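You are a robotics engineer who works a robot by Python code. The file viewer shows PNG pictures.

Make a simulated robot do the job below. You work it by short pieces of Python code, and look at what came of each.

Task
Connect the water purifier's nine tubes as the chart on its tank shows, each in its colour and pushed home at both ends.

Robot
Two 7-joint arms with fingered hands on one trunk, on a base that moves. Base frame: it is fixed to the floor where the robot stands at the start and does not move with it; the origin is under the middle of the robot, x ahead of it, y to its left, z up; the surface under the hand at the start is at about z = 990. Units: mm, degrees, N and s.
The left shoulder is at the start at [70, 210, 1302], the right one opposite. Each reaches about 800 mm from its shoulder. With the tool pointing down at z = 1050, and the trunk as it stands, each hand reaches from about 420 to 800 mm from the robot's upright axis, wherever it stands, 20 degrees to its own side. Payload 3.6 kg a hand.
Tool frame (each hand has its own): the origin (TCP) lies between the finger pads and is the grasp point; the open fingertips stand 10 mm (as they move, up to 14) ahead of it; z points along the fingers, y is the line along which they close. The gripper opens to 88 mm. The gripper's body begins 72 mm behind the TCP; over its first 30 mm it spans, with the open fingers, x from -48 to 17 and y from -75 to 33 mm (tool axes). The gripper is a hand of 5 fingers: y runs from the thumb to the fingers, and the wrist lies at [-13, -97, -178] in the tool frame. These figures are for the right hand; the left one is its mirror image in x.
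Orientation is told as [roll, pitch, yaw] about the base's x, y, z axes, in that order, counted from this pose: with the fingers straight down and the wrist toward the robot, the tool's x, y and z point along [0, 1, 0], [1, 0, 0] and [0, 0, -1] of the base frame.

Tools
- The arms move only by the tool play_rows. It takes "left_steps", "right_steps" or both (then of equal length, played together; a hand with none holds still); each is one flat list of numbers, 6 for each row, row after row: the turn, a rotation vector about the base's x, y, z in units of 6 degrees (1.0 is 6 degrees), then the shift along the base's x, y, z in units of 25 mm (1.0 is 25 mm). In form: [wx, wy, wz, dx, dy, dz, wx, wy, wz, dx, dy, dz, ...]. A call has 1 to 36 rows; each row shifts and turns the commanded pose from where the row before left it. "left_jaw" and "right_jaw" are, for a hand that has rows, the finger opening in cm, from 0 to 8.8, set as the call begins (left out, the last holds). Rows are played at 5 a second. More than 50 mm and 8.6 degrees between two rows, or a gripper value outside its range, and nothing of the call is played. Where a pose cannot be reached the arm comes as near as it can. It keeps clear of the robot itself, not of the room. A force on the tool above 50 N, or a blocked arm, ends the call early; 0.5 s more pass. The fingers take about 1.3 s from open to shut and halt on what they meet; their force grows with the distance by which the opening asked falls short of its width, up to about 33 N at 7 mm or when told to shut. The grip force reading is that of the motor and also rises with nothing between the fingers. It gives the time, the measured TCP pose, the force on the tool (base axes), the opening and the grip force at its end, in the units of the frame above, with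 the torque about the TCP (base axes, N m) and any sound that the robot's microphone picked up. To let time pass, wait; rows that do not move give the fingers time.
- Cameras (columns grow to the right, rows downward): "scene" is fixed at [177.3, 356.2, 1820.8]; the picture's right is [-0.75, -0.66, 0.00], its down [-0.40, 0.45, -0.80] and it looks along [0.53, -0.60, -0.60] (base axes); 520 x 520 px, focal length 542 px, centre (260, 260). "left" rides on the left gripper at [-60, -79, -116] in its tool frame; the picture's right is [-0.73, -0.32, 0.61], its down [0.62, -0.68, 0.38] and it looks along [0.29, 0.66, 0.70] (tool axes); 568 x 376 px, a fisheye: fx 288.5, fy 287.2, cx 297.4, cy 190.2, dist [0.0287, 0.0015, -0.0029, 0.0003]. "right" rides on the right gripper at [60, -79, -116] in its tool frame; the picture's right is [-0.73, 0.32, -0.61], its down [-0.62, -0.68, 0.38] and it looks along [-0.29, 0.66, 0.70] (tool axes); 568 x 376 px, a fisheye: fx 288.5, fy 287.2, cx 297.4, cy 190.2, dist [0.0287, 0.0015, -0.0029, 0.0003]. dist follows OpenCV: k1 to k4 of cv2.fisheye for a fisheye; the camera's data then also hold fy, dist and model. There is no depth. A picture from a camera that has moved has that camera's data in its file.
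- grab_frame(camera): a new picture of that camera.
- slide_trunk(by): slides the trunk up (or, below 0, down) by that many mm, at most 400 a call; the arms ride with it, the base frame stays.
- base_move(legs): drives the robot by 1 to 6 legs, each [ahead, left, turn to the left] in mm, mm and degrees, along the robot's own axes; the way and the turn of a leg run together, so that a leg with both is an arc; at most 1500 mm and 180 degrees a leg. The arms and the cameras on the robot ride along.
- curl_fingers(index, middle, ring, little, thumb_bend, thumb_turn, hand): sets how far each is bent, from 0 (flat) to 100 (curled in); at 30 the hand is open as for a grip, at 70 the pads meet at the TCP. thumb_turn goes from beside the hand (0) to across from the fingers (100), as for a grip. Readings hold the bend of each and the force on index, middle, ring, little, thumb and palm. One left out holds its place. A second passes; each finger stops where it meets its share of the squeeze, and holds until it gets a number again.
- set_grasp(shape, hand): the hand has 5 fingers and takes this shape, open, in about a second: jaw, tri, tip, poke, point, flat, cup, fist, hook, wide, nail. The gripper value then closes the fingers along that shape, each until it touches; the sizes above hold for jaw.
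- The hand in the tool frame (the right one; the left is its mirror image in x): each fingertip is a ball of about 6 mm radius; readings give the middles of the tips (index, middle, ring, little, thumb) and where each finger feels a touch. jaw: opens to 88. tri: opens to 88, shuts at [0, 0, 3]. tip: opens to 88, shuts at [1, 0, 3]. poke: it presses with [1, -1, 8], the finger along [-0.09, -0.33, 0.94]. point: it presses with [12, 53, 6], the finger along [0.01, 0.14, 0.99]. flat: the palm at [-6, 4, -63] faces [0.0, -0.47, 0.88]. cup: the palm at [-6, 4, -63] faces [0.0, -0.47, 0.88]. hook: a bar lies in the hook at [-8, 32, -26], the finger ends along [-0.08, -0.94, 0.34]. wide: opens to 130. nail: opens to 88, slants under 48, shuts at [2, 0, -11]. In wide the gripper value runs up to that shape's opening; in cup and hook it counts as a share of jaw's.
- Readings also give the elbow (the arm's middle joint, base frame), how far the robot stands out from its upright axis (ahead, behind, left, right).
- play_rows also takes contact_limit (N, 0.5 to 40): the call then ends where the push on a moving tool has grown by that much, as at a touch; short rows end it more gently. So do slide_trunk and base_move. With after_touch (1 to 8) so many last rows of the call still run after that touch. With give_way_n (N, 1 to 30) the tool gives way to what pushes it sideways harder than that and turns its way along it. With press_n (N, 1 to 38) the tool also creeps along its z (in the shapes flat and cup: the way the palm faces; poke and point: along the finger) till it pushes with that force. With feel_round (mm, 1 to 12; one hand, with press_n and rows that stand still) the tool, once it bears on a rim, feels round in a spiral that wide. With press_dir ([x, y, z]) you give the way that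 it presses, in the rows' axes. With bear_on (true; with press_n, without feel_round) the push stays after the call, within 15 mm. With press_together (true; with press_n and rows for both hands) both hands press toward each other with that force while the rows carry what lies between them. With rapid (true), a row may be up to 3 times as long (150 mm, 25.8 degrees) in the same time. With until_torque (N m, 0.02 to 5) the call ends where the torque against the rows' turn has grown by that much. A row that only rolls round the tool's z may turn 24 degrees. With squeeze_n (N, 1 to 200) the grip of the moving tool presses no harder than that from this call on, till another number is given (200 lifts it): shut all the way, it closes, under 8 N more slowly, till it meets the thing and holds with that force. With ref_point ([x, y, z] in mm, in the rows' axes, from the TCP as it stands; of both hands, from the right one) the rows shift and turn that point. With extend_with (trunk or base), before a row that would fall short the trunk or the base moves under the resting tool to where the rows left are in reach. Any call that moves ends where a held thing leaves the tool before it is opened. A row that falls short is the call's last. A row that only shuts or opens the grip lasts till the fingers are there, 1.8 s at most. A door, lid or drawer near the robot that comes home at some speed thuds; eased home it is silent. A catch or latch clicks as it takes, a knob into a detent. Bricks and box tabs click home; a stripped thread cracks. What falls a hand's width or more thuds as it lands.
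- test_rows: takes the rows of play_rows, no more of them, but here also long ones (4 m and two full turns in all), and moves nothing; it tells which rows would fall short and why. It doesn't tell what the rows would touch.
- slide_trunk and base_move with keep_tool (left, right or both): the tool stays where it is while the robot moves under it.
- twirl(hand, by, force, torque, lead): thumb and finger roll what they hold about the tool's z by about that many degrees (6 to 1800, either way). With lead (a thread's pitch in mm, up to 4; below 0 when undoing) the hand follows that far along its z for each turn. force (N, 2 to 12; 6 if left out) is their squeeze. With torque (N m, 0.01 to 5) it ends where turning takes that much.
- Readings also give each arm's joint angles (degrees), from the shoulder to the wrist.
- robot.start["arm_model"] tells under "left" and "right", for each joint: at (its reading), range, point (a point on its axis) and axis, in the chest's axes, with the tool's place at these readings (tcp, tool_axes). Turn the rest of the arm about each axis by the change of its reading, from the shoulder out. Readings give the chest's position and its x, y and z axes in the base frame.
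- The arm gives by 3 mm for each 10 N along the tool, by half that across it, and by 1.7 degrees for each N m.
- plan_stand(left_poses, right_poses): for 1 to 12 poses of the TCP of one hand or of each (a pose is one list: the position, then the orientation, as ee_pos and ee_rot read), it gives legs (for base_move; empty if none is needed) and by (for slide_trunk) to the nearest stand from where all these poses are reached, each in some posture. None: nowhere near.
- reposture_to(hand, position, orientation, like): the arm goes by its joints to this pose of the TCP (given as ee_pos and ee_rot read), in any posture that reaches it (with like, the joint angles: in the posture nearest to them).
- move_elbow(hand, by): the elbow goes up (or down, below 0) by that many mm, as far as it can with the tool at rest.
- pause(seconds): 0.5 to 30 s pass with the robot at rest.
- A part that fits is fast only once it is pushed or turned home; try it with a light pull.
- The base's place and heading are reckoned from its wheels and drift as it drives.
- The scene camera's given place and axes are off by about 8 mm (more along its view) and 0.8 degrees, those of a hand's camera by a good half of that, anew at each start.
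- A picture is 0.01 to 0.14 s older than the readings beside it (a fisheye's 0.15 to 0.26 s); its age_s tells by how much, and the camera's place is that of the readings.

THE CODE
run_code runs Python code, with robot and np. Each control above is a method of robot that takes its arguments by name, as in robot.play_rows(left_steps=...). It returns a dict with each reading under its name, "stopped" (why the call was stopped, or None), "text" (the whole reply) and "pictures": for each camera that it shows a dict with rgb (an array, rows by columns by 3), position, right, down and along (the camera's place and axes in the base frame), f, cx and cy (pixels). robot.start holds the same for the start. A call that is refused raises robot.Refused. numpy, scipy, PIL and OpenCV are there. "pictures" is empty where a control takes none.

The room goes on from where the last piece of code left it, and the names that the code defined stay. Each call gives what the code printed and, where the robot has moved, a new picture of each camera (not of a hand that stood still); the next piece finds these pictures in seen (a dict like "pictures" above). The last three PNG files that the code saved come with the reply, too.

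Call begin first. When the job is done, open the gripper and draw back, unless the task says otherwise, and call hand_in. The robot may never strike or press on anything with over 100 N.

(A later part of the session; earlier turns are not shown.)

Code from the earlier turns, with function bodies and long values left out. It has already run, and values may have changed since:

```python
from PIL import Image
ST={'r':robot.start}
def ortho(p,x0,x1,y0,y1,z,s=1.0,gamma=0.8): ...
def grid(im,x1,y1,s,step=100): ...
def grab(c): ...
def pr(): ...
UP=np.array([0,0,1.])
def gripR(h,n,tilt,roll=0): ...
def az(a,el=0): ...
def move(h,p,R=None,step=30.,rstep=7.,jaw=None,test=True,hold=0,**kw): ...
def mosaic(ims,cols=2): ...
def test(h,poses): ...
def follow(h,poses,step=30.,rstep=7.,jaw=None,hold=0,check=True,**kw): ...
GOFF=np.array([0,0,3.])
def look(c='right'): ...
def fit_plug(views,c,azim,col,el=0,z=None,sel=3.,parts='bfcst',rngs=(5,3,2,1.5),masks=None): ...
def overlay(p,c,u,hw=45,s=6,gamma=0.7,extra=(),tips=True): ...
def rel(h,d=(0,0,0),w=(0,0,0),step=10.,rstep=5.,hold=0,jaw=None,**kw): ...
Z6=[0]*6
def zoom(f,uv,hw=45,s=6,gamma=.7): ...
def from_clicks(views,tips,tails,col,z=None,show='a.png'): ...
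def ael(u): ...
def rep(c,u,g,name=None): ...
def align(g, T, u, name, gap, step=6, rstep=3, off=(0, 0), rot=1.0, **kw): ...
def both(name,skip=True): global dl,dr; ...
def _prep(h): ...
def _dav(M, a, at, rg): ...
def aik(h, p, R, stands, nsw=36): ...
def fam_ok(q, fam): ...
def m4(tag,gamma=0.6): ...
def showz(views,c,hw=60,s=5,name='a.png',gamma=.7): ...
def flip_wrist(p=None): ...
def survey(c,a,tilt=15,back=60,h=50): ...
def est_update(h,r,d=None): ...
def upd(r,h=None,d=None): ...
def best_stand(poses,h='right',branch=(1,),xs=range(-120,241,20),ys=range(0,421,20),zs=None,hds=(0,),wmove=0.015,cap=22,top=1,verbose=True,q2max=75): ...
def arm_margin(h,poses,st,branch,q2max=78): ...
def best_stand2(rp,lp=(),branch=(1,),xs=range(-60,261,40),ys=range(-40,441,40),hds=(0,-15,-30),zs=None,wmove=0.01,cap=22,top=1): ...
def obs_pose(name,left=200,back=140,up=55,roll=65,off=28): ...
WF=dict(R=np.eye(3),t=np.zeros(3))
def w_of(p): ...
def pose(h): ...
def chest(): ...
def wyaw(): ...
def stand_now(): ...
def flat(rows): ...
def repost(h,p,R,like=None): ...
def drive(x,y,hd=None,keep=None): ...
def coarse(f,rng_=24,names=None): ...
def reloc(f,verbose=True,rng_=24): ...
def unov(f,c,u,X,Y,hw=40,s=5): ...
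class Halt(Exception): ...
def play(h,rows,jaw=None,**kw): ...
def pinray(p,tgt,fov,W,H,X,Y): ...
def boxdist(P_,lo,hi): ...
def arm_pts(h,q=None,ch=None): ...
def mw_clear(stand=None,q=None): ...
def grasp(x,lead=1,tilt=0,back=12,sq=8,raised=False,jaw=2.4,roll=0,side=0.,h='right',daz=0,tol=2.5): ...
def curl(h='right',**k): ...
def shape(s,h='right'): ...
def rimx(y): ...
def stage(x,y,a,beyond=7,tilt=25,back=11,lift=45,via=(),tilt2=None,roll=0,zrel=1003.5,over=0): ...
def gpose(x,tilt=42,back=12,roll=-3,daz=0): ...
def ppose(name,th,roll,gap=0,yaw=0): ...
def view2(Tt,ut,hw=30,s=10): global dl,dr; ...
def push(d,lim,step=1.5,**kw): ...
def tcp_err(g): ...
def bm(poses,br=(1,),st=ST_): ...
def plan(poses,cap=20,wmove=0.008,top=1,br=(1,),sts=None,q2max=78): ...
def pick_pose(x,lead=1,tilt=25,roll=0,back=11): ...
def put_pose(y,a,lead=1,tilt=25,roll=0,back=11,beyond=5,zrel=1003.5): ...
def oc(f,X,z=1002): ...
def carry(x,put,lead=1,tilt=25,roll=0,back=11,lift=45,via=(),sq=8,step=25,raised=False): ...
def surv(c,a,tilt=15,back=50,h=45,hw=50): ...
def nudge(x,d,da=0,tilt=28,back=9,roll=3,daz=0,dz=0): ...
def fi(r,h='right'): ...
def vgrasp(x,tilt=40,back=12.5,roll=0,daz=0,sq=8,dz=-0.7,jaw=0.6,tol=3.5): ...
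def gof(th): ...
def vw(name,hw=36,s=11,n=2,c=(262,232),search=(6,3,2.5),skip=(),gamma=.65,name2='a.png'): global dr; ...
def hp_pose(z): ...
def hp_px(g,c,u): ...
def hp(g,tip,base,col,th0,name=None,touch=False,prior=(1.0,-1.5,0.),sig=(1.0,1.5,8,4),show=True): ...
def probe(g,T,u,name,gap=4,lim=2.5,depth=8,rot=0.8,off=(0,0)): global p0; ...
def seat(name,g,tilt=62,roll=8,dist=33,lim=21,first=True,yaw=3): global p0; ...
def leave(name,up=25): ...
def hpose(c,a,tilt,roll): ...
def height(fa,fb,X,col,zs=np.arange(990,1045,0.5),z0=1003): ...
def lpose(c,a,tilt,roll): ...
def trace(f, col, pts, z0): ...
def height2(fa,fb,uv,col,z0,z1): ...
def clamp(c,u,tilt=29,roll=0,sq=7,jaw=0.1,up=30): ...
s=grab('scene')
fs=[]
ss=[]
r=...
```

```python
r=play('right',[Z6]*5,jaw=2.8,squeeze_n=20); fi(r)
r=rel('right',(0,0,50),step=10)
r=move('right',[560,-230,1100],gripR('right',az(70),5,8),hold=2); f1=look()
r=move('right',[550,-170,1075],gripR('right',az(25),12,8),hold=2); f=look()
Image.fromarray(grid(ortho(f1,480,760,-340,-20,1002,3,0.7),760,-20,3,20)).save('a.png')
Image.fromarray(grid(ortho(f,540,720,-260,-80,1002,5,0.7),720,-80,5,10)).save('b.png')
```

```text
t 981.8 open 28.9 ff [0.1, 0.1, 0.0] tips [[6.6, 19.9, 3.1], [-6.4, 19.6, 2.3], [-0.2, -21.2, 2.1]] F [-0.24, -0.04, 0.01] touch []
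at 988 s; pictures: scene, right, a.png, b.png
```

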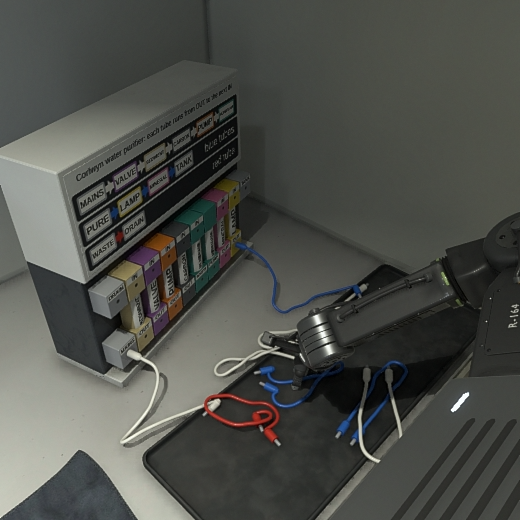

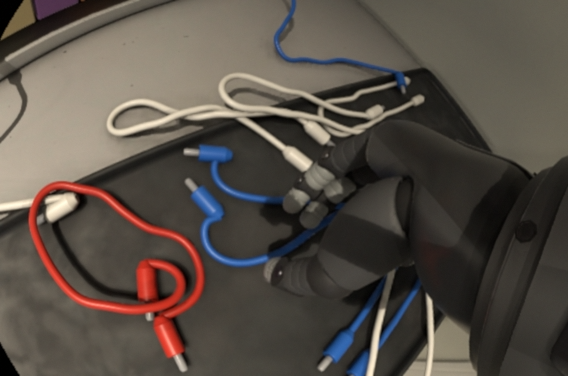

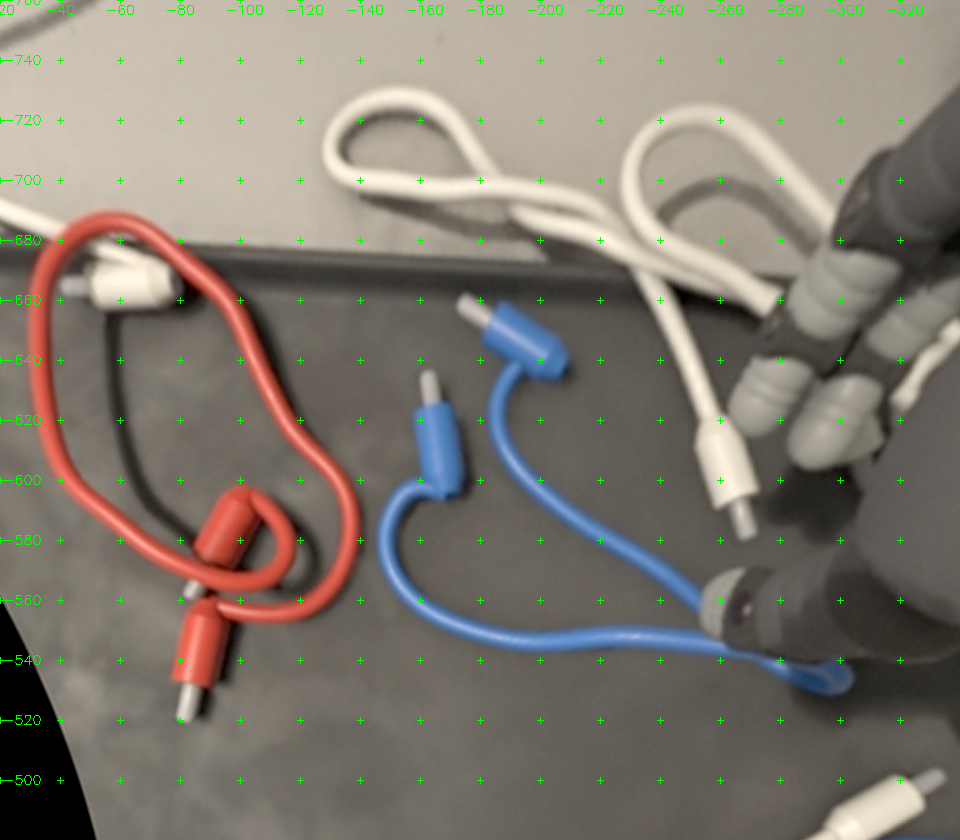

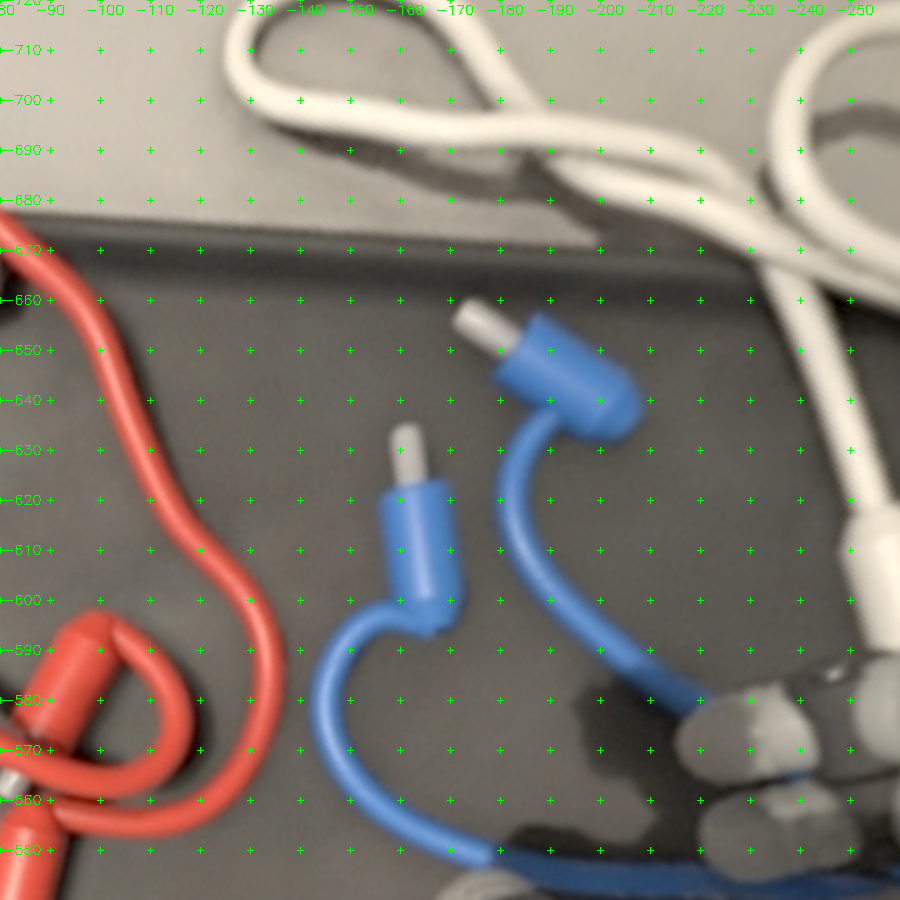

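```python
r=move('right',[690,-160,1070],gripR('right',az(55),10,8),hold=0); r=play('right',[Z6],squeeze_n=200); r=shape('poke'); r=play('right',[Z6]*4); print(r['right_fingertips'])
def fpose(c,a,tilt=0,roll=0): R=gripR('right',az(a),tilt,roll); return np.array(c,float)-R@np.array(ST['r']['right_fingertips'][0]),R
p,R=fpose((712,-148,998),55,5,8)
r=move('right',p+UP*18,R,hold=1); f0=look(); r=rel('right',(0,0,-21),step=1.5,contact_limit=2); fi(r); print(pose('right')[0]-p)
r=rel('right',(0,0,0.6)); f1=look()
for d in ((22,-8,0),(20,-20,0),(10,-28,0)): r=rel('right',d,step=6,contact_limit=6)
fi(r); f2=look(); r=rel('right',(-3,3,0)); r=rel('right',(0,0,45),step=10); 
r=move('right',[640,-200,1090],gripR('right',az(35),15,8),hold=2); f=look()
Image.fromarray(grid(ortho(f,540,820,-340,-40,1000,3,0.7),820,-40,3,20)).save('a.png')
```

```text
[[2.0, 0.7, 2.5], [-8.2, -3.1, -40.1], [-21.0, -6.0, -46.1], [-31.9, -6.6, -51.2], [5.1, -3.9, -33.8]]
t 997.0 open 0.0 ff [0.2, 0.0, 0.1] tips [[2.0, 0.7, 2.5], [-8.2, -3.1, -40.1], [5.1, -3.9, -33.8]] F [0.2, 0.6, -0.1] touch [] stopped in row 14 (right 
[-1.02  0.45 -0.59]
t 1002.2 open 0.0 ff [0.1, 0.1, 0.0] tips [[2.0, 0.7, 2.5], [-8.2, -3.1, -40.1], [5.1, -3.9, -33.8]] F [0.4, 0.2, 0.4] touch []
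at 1006 s; pictures: scene, right, a.png
```

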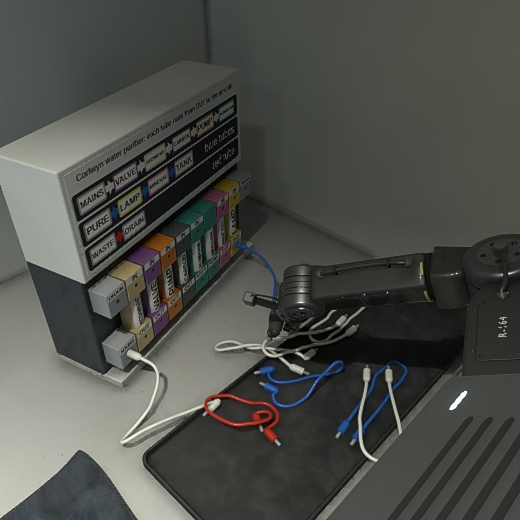

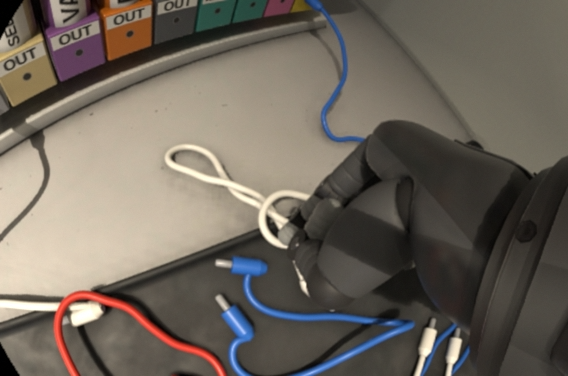

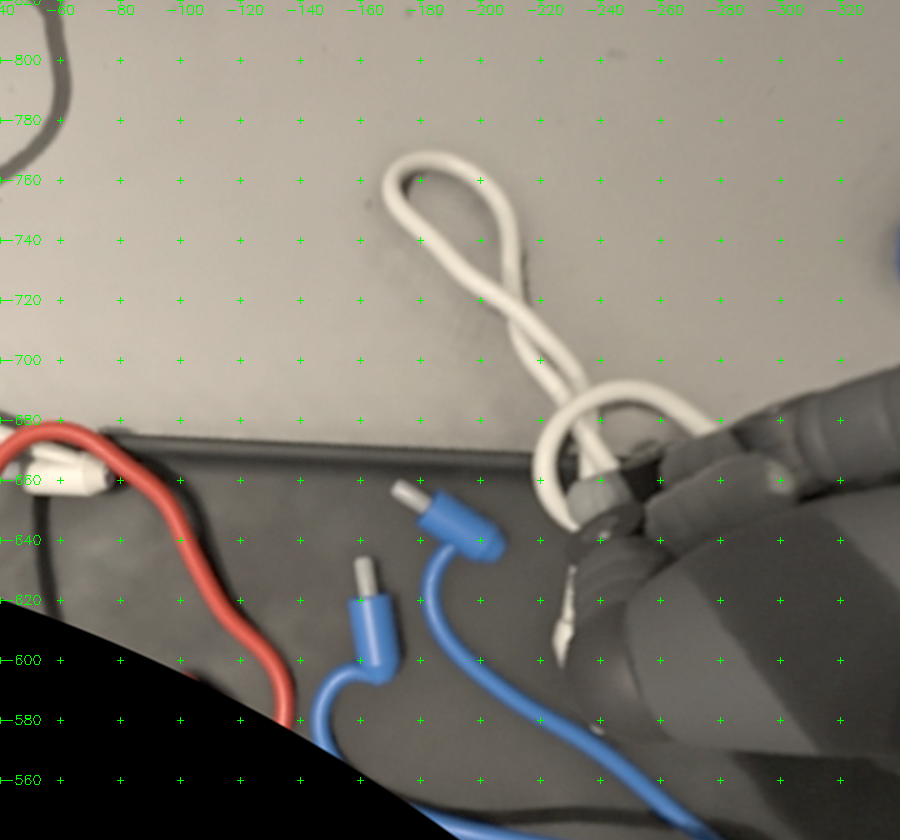

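```python
r=play('right',[Z6],squeeze_n=200); shape('tip'); r=play('right',[Z6]*4,jaw=2.4)
r=move('right',[575,-165,1050],gripR('right',az(10),20,4),hold=2); f=look()
x,n,e=fit_plug([f],[622,-162,1002],6,'b',z=(1002,.3),sel=1.,rngs=(5,4,3,2,1.5),parts='bfst'); print(x.round(1),n,e)
Image.fromarray(overlay(f,x[:3],az(x[3],x[4]),hw=45,s=5)).save('b.png')
assert np.linalg.norm(x[:2]-[622,-162])<5 and abs(x[3]-6)<8
def carry(x,put,lead=1,tilt=25,roll=0,back=11,lift=35,via=(),sq=5.5,step=25,jaw=2.4,side=0.,lift2=None):
    p1,R1=pick_pose(x,lead,tilt,roll,back); p2,R2=put; lift2=lift if lift2 is None else lift2
    path=[(p1+UP*lift,R1)]+list(via)+[(p2+UP*lift2,R2),(p2+UP*5,R2)]
    if not test('right',[(p1+UP*25,R1),(p1,R1)]+path+[(p2,R2)]): raise RuntimeError('unreachable')
    if ST['r']['right_shape']!='tip': play('right',[Z6],squeeze_n=200); shape('tip'); play('right',[Z6]*3,jaw=2.4)
    r=grasp(x,lead=lead,tilt=tilt,back=back,roll=roll,sq=sq,jaw=jaw,side=side); t0=r['time']
    r=follow('right',path,step=step,rstep=8,check=False)
    r=move('right',p2,R2,step=3,contact_limit=3,test=False); fi(r); print('held for',round(r['time']-t0,1))
    r=play('right',[Z6]*3,jaw=2.4,squeeze_n=200)
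    r=rel('right',(0,0,28),step=8); return r
put=put_pose(-148,4,1,22,0,back=9.5,beyond=6)
r=carry(x,put,tilt=20,back=9.5,lift=28,jaw=1.9,side=1.0)
c0=put[0]+put[1]@GOFF; V=surv(c0,4,tilt=20)
```

```text
[ 622.1 -162.6 1002.     8.9    0. ] [41] 0.28014633243497145
touch z 1007.6 want 1004.8 None
pos [593.1, -180.2, 1007.2] rot [19.9, -0.2, -82.9] F [-0.02, -0.43, 2.33] M [0.0, 0.01, 0.01] open 10.3 grip 5.6 ff [5.5, 0.1, 0.0, 0.0, 5.0, 0.1] tips [[0.9, 8.9, 2.3], [-6.9, -1.1, -47.9], [0.9, -12.5, 1.9]] stop None [('right_touch', [[0.4, 6.2, 4.7], None, None, None, [0.7, -7.5, 2.8]])]
t 1020.5 open 10.3 ff [4.3, 0.0, 4.4] tips [[0.9, 8.9, 2.3], [-6.9, -1.1, -47.9], [0.6, -12.8, 2.2]] F [-0.5, -0.1, 0.8] touch [[-0.5, 5.4, 3.3], [1.1, -7.8, 3.1]] 
held for 2.8
at 1027 s; pictures: scene, right, b.png, a.png
```

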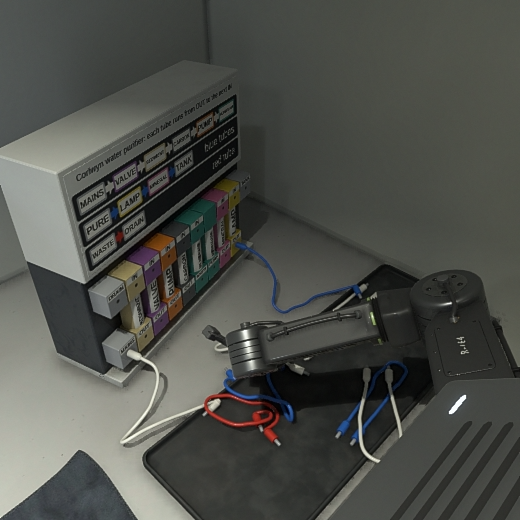

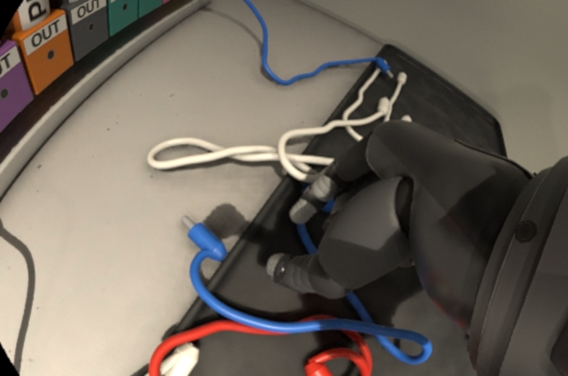

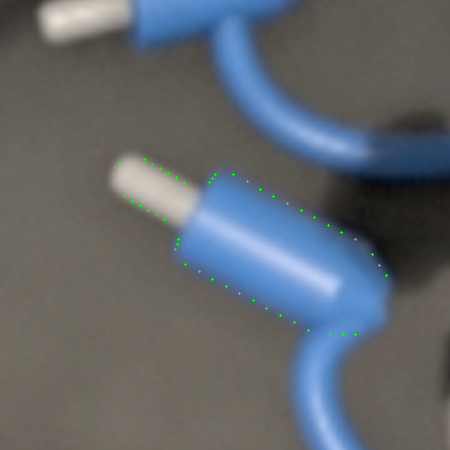

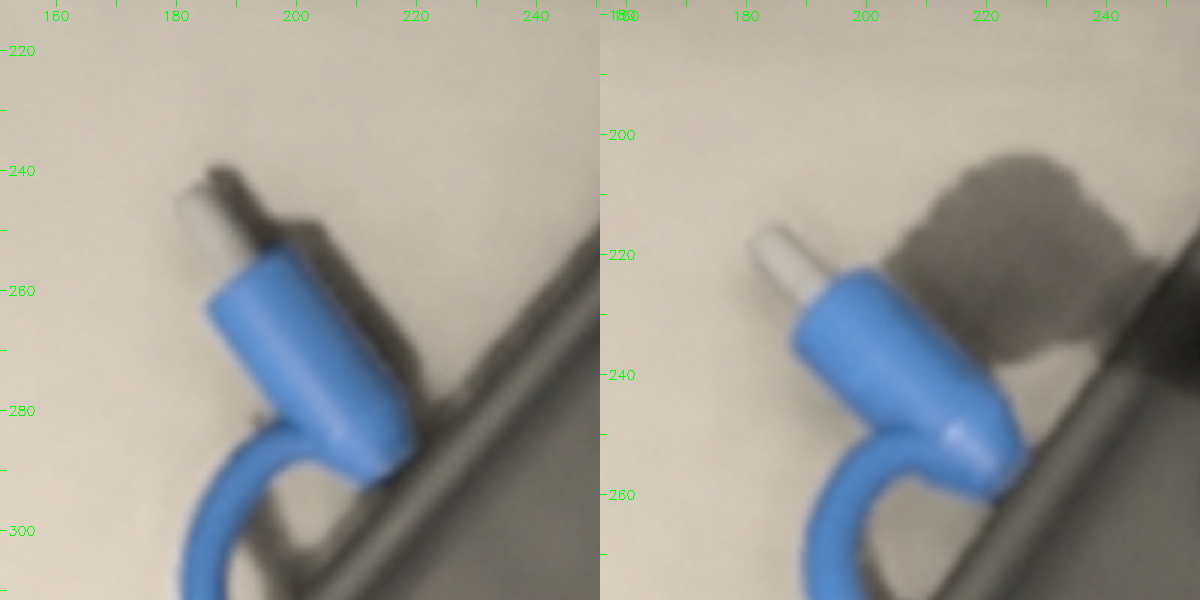

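```python
x=from_clicks(V,[(183,243.5),(183,217)],[(216,289),(223.5,257.5)],'b',show=None); x[2]=997; x[4]=0
def put_pose(y,a,lead=1,tilt=25,roll=0,back=11,beyond=5,zrel=1003.5,k=0.96):
    u=az(a); side=1 if u[0]>0 else -1; tail=np.array([rimx(y)+side*beyond,y,0]); c=tail+u*(28-back)*k; c[2]=zrel+(0 if side>0 else 2.5)
    R=gripR('right',lead*u,tilt,roll); return c-R@GOFF,R
Image.fromarray(grid(ortho(V[0],640,740,-200,-100,1005,7,0.7),740,-100,7,10)).save('b.png')
print(rimx(-148))
```

```text
len 40.8 plug [ 701.8 -143.8  999.3  -14.     2.5] [42, 46] 0.33
670.08
at 1027 s; pictures: b.png
```

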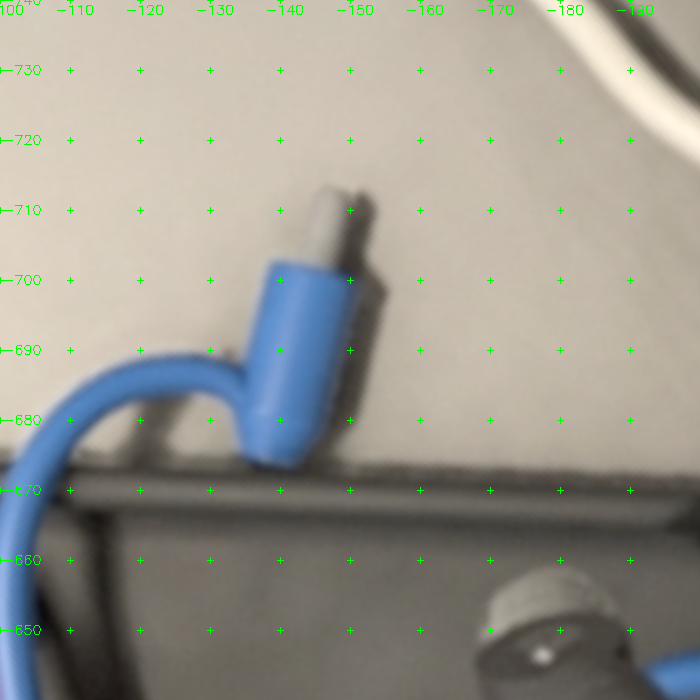

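```python
x,n,e=fit_plug(V,x[:3],x[3],'b',z=(997,.3),sel=1.,rngs=(3,2,1.5),parts='bfst'); print(x.round(1))
put=put_pose(-150,18,1,18,0,back=8,beyond=-5,zrel=1003.5,k=0.88)
r=carry(x,put,tilt=20,back=8,lift=22,jaw=2.0)
c0=put[0]+put[1]@GOFF; V=surv(c0,8,tilt=20)
```

```text
[ 702.1 -143.4  997.   -11.7   -0.2]
touch z 1001.2 want 999.8 None
pos [677.1, -160.0, 1000.5] rot [20.0, 0.3, -103.4] F [1.4, 0.07, 2.83] M [0.07, -0.02, 0.0] open 4.9 grip 6.0 ff [7.4, 0.0, 0.0, 0.0, 7.0, 0.0] tips [[1.6, 8.1, 4.1], [-6.7, -2.5, -48.6], [1.2, -12.1, 3.4]] stop None [('right_touch', [[0.4, 5.0, 3.3], None, None, None, [1.0, -9.7, 5.0]])]
t 1036.2 open 4.5 ff [7.3, 0.0, 6.7] tips [[1.4, 9.3, 2.9], [-6.7, -2.5, -48.6], [1.5, -12.4, 3.3]] F [1.3, -0.5, 0.5] touch [[1.3, 6.1, 2.9], [1.6, -9.6, 2.6]] stopped in row 3 (right h
held for 3.4
at 1042 s; pictures: scene, right, a.png
```

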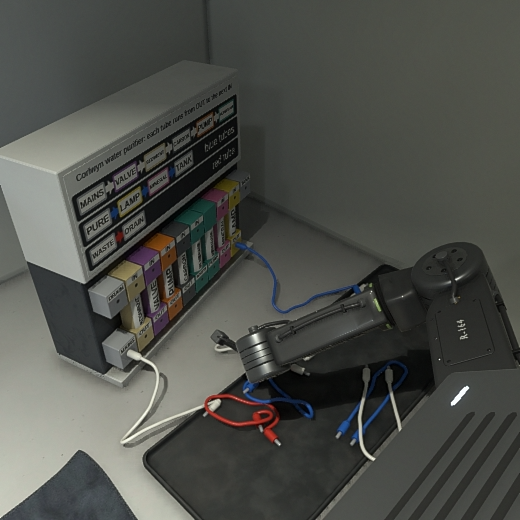

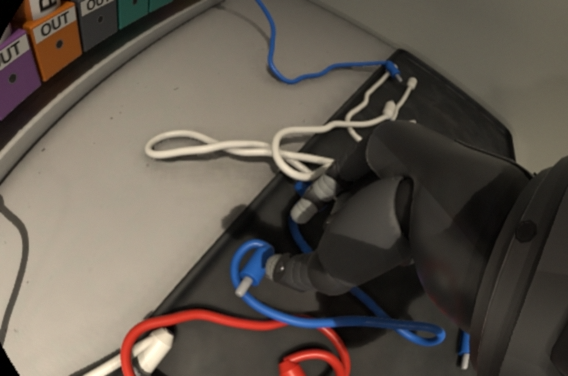

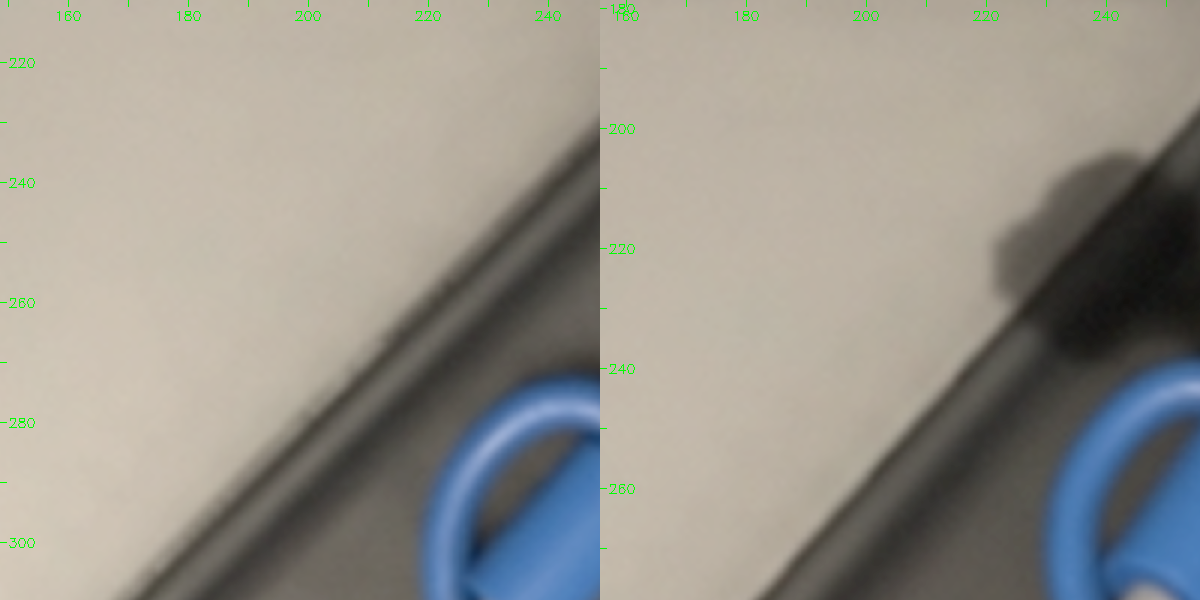

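```python
r=move('right',[620,-215,1065],gripR('right',az(75),5,12),hold=2); f=look()
r=move('right',[660,-200,1065],gripR('right',az(90),5,25),hold=2); f1=look()
Image.fromarray(grid(ortho(f,530,710,-260,-60,1002,5,0.7),710,-60,5,10)).save('a.png')
Image.fromarray(grid(ortho(f1,530,710,-260,-60,1002,5,0.7),710,-60,5,10)).save('b.png')
```

```text
at 1046 s; pictures: scene, right, a.png, b.png
```

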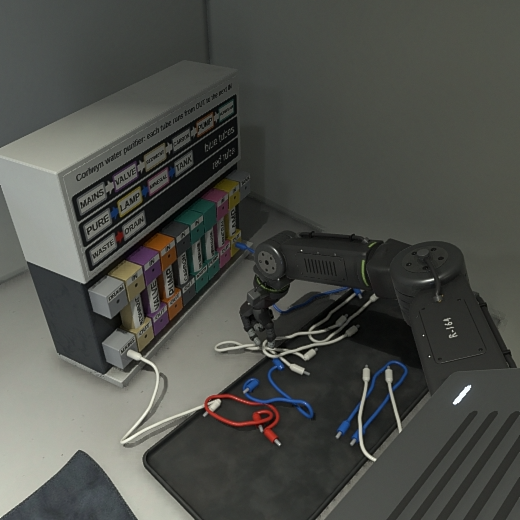

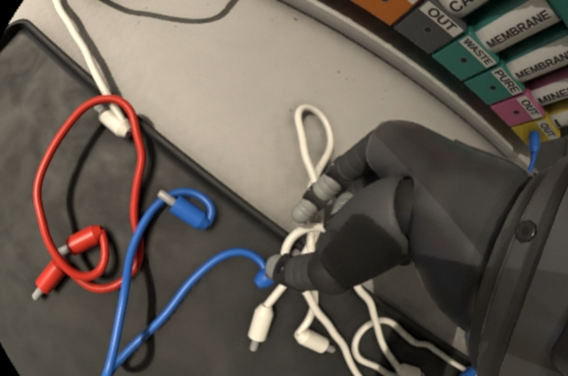

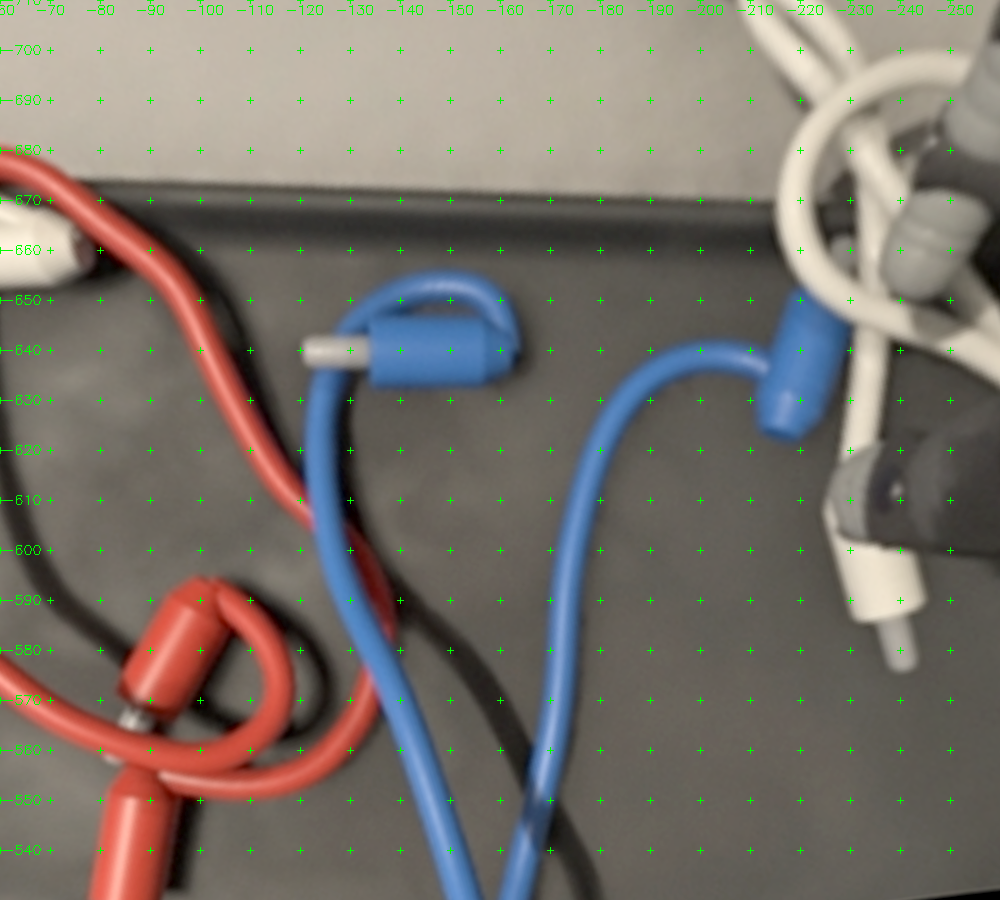

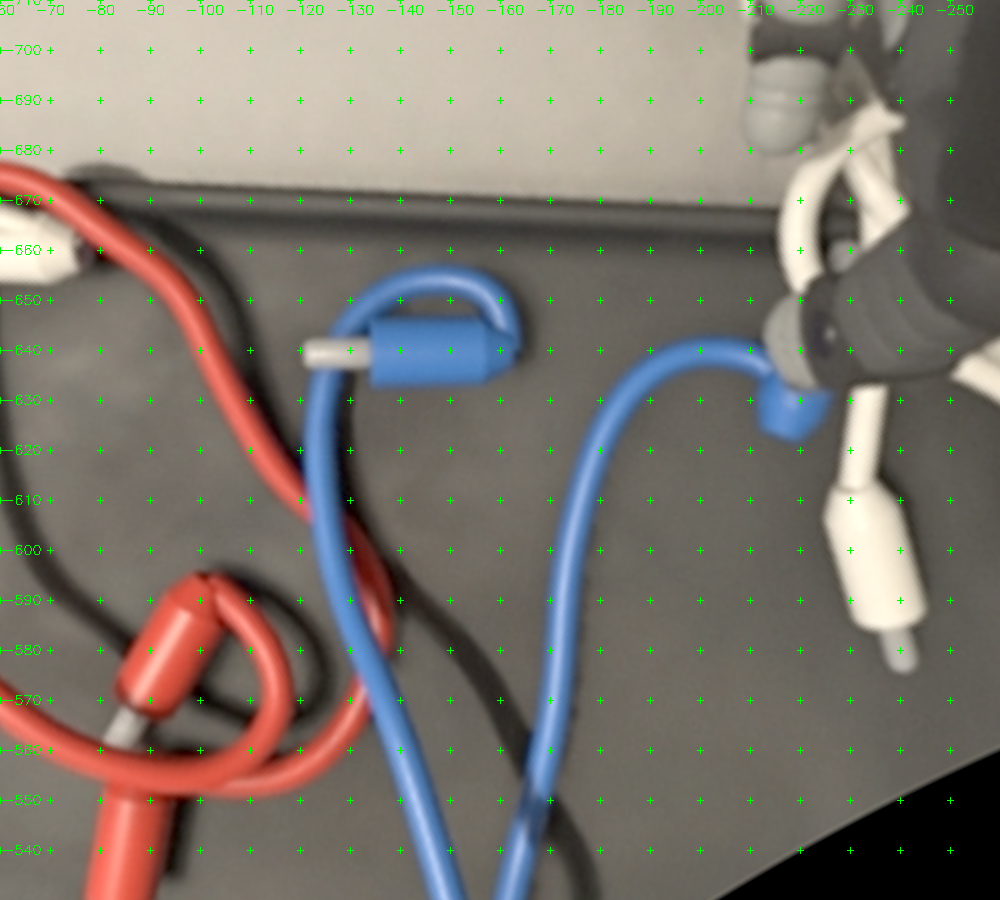

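```python
r=play('right',[Z6],squeeze_n=200); shape('poke'); r=play('right',[Z6]*4)
p,R=fpose((657,-136,1009.5),80,5,8)
r=move('right',p+UP*25,R,hold=1); r=move('right',p,R,step=3,contact_limit=2); fi(r)
T0=np.array([640,-163.,1009.5])
for a in (85,105,125,145,158):
    c=T0+27*az(a)+12*az(a-90); r=move('right',fpose(c,80,5,8)[0],R,step=4,contact_limit=4,test=False)
r=rel('right',(3,4,35),step=8)
r=play('right',[Z6],squeeze_n=200); shape('tri'); r=play('right',[Z6]*3,jaw=2.4)
r=move('right',[640,-205,1060],gripR('right',az(90),5,20),hold=2); f=look()
Image.fromarray(grid(ortho(f,560,710,-230,-70,1002,5,0.7),710,-70,5,10)).save('a.png')
```

```text
t 1052.5 open 0.1 ff [0.0, 0.0, 0.0] tips [[1.6, 1.1, 2.7], [-8.4, -3.0, -40.5], [5.3, -1.8, -33.3]] F [0.1, -0.5, 0.0] touch []
at 1064 s; pictures: scene, right, a.png
```

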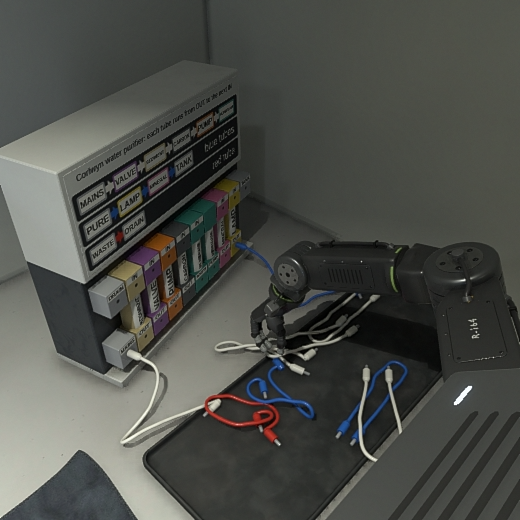

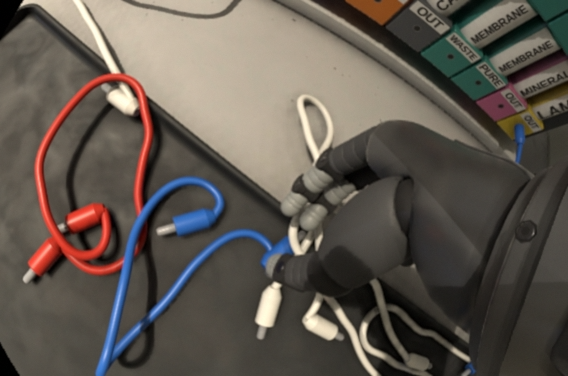

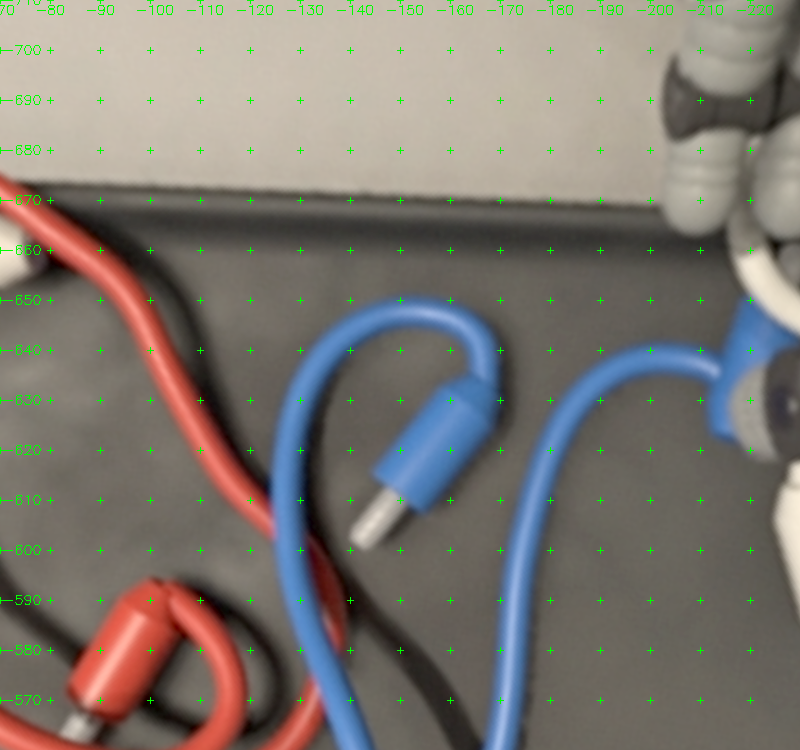

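```python
x,n,e=fit_plug([f],[612,-150,1002],141,'b',z=(1002,.3),sel=1.,rngs=(4,3,2,1.5),parts='bfst'); print(x.round(1),n,e)
RAILAZ=88.0
def rail_poses(y,xr,tilt=36,a=RAILAZ):
    c=np.array([xr,y,1014.]); return hpose(c+UP*14,a,5,0),hpose(c,a,5,0),hpose(c,a,tilt,0)
def tripick(x,back=10.7,sq=6,jaw=2.2,side=0.,tol=3.3,close=0.6,tilt=5):
    u=az(x[3]); R=gripR('right',u,tilt,0); pg=np.array(x[:3])-back*u-R@GOFF+side*np.cross(UP,u)
    if ST['r']['right_shape']!='tri': play('right',[Z6],squeeze_n=200); shape('tri')
    r=follow('right',[(pg+UP*32,R)],hold=2,jaw=jaw,check=False); r=move('right',pg+UP*13,R,hold=1,test=False)
    r=rel('right',(0,0,-19),step=1.5,contact_limit=3); dz=pose('right')[0][2]-pg[2]; print('touch dz',round(dz,1)); fi(r)
    if dz>tol: raise Halt('touched too high')
    r=play('right',[Z6]*6,jaw=close,squeeze_n=sq,press_n=2.5,press_dir=[0,0,-1]); fi(r)
    if r['right_finger forces'][4]<1.5 or r['right_opening']<6: raise Halt('poor grip')
    return r
def rail(x,y,xr=None,tilt=36,via=(),lift=24,press=3.5,a=RAILAZ,**kw):
    xr=rimx(y)-1.5 if xr is None else xr; A,B,C=rail_poses(y,xr,tilt,a); p1,R1=pick_pose(x,1,5,0,10.7)
    path=[(p1+UP*lift,R1)]+list(via)+[A]
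    if not test('right',[(p1+UP*25,R1),(p1,R1)]+path+[B,C]): raise RuntimeError('unreachable')
    r=tripick(x,**kw); t0=r['time']
    r=follow('right',path,step=20,rstep=8,check=False); fs=[look()]
    r=rel('right',(0,0,-18),step=3,contact_limit=1.8); print('rail z',round((pose('right')[0]+pose('right')[1]@GOFF)[2],1)); fi(r); fs.append(look())
    ax=np.cross(az(a),UP); n=6; G=pose('right')[1]@GOFF
    r=play('right',[list(ax*(tilt-5)/n/6)+[0,0,0]]*n+[Z6]*6,press_n=press,press_dir=[0,0,-1],ref_point=[float(v) for v in WF['R'].T@G]); fi(r); fs.append(look())
    print('end z',round((pose('right')[0]+pose('right')[1]@GOFF)[2],1),'t',round(r['time']-t0,1))
    r=rel('right',(0,0,14),step=5,hold=3); fi(r); fs.append(look())
    Image.fromarray(mosaic([zoom(v,(270,235),50,4,.7) for v in fs],4)).save('a.png'); return fs
p1,R1=pick_pose(x,1,5,0,10.7); A,B,C=rail_poses(-128,668); print(test('right',[(p1+UP*25,R1),(p1,R1),A,B,C]))
plan([(p1,R1),C],top=2)
```

```text
[ 611.3 -149.4 1002.   141.4    0. ] [41] 0.29994098656098045
True
stand [ 63. 230.  15.] margin 30 now 30 [[28, 75, -52, 64, 129, -51, -74], [10, 69, -27, 66, 128, -35, -21]]
stand [ 60. 220.  15.] margin 32 now 30 [[31, 75, -56, 65, 130, -49, -72], [12, 69, -30, 67, 128, -33, -19]]
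at 1064 s; pictures: scene
```

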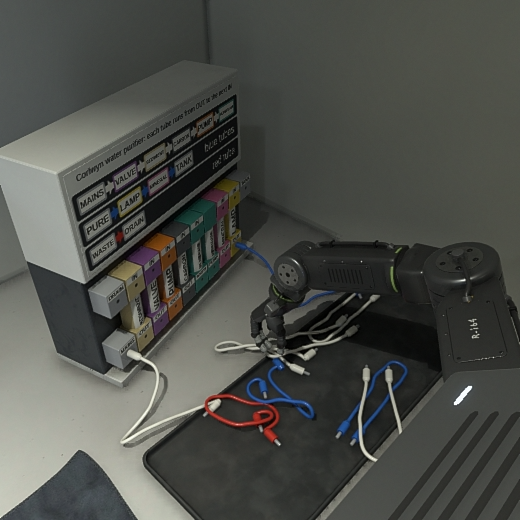

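```python
fs=rail(x,-128,668,jaw=2.0,side=-0.5)
```

```text
touch dz 0.8
t 1069.6 open 19.7 ff [0.0, 1.7, 0.0] tips [[7.7, 15.7, 4.1], [-6.4, 15.6, 3.6], [-0.7, -15.5, 1.9]] F [0.3, 0.5, 0.8] touch [[-10.5, 13.8, 10.6]] stopped in row 12 (right 
t 1071.5 open 10.4 ff [3.4, 3.8, 5.4] tips [[6.9, 10.2, 4.3], [-7.8, 9.5, 3.8], [0.0, -11.9, 1.7]] F [0.73, 0.68, 1.79] touch [[6.6, 6.2, 3.7], [-9.7, 7.5, 4.6], [0.1, -7.8, 3.5]] 
rail z 1017.3
t 1075.6 open 10.1 ff [3.1, 2.1, 5.5] tips [[6.6, 9.1, 2.8], [-6.8, 9.5, 3.1], [-0.3, -12.9, 1.9]] F [-0.1, -0.4, 2.2] touch [[6.9, 5.6, 3.9], [-6.5, 5.3, 2.6], [0.1, -8.2, 3.3]] stopped in row 6 (right h
t 1078.1 open 10.6 ff [2.9, 3.0, 6.3] tips [[6.6, 9.1, 2.8], [-7.6, 9.3, 2.1], [0.9, -13.8, 1.3]] F [-0.83, -0.73, 2.99] touch [[7.5, 5.5, 4.1], [-6.9, 5.9, 0.8], [0.3, -8.7, 3.5]] 
end z 1018.0 t 6.6
t 1079.4 open 10.4 ff [3.0, 2.3, 5.1] tips [[6.6, 9.1, 2.8], [-6.8, 9.6, 3.1], [-0.3, -12.4, 2.0]] F [-0.04, -0.23, -0.04] touch [[7.5, 4.4, 3.6], [-7.5, 5.0, 2.8], [0.6, -7.9, 2.4]]
at 1079 s; pictures: scene, right, a.png
```

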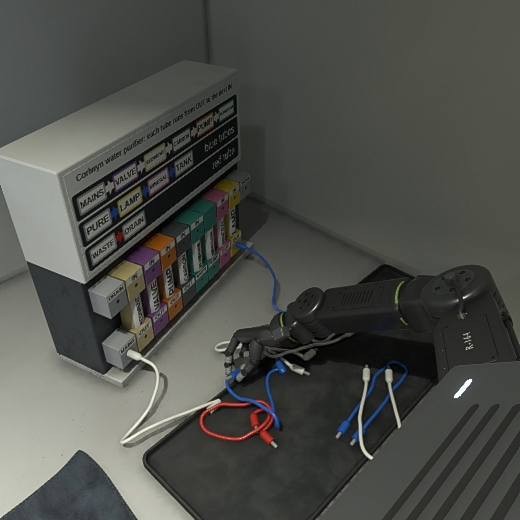

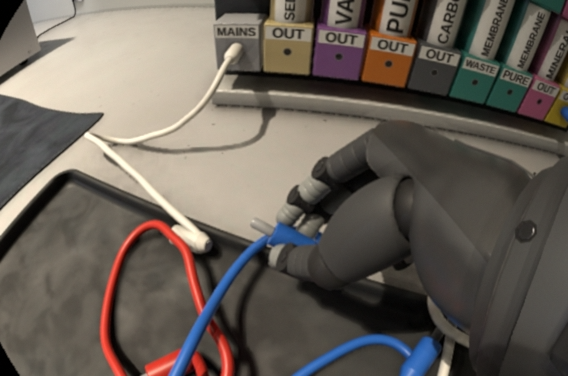

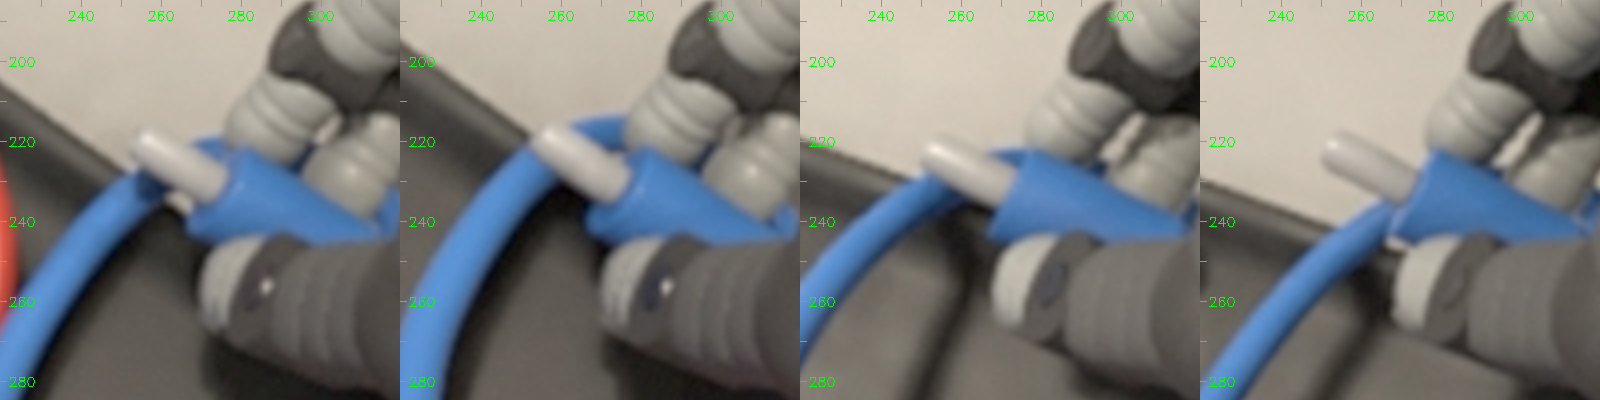

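```python
fs=[]
def gz(): p,R=pose('right'); return (p+R@GOFF).round(1)
r=rel('right',(0,0,-12),step=6); r=rel('right',(0,0,-5),step=1.5,contact_limit=7); print(gz()); fi(r); fs.append(look())
r=rel('right',(0,0,-3.5),step=1.2,contact_limit=5); print(gz()); fi(r); fs.append(look())
r=rel('right',(0,0,18),step=6,hold=2); fi(r); fs.append(look())
Image.fromarray(mosaic([zoom(v,(270,235),40,6,.7) for v in fs],3)).save('a.png')
```

```text
[ 668.5 -127.6 1014.1]
t 1081.6 open 10.5 ff [3.2, 3.0, 5.6] tips [[6.6, 9.1, 2.8], [-7.1, 8.9, 1.8], [1.1, -13.1, 2.3]] F [-0.2, 1.9, 4.9] touch [[6.4, 5.0, 4.4], [-6.9, 4.9, 1.1], [0.6, -9.3, 3.0]] 
[ 669.1 -126.5 1014.4]
t 1082.5 open 10.5 ff [3.8, 3.7, 5.5] tips [[6.6, 9.1, 2.8], [-6.6, 8.0, 1.7], [2.6, -13.3, 1.5]] F [0.9, 1.9, 6.5] touch [[6.9, 5.2, 4.3], [-6.6, 4.7, 0.0], [1.3, -8.8, 3.2]] 
t 1083.8 open 10.3 ff [3.0, 2.4, 5.1] tips [[6.6, 9.1, 2.8], [-6.8, 9.2, 2.3], [1.1, -12.7, 2.2]] F [0.07, -0.15, -0.02] touch [[6.3, 5.1, 4.6], [-7.7, 5.1, 1.6], [1.4, -7.9, 2.8]]
at 1084 s; pictures: scene, a.png
```

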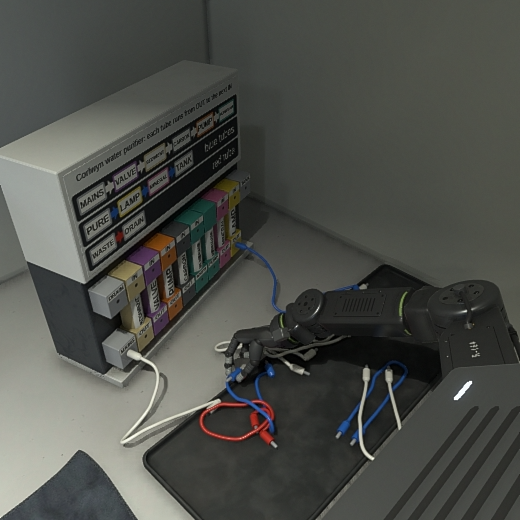

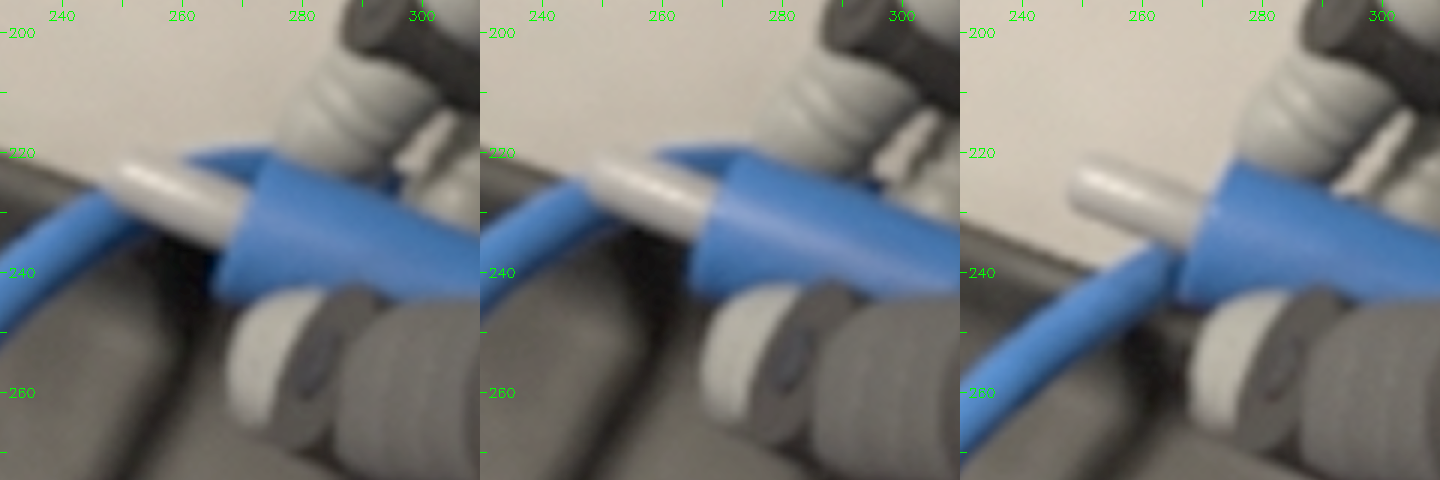

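```python
r=follow('right',[hpose((672,-135,1100),75,28,0),hpose((700,-210,1190),40,25,3)],step=15,rstep=5,hold=1); fi(r)
f=look(); s=grab('scene')
mid=hpose((740,-330,1215),20,25,5)
st=plan([ppose('U9',25,5,g,0) for g in (50,0)]+[ppose('U9',60,8,15,3),mid],top=2)
print(arm_margin('right',[mid],np.array([stand_now()]),(1,))[0])
Image.fromarray(mosaic([zoom(f,(270,235),40,6,.7),zoom(s,(270,350),80,3,.7)],2)).save('a.png')
```

```text
t 1089.7 open 10.2 ff [3.0, 2.3, 5.1] tips [[6.6, 9.1, 2.8], [-6.1, 10.6, 2.8], [0.1, -12.5, 1.7]] F [0.1, -0.1, -0.4] touch [[5.7, 5.1, 4.1], [-7.1, 5.6, 1.3], [0.5, -7.9, 3.1]] 
stand [180. -20.   0.] margin 10 now -50 [[102, 43, -124, 56, 74, -54, 112], [122, 55, -133, 112, 60, -71, 142]]
stand [ 160. -160.    0.] margin 10 now -50 [[104, 28, -129, 60, 76, -60, 128], [124, 25, -137, 105, 74, -68, 159]]
[19.13]
at 1090 s; pictures: scene, right, a.png
```

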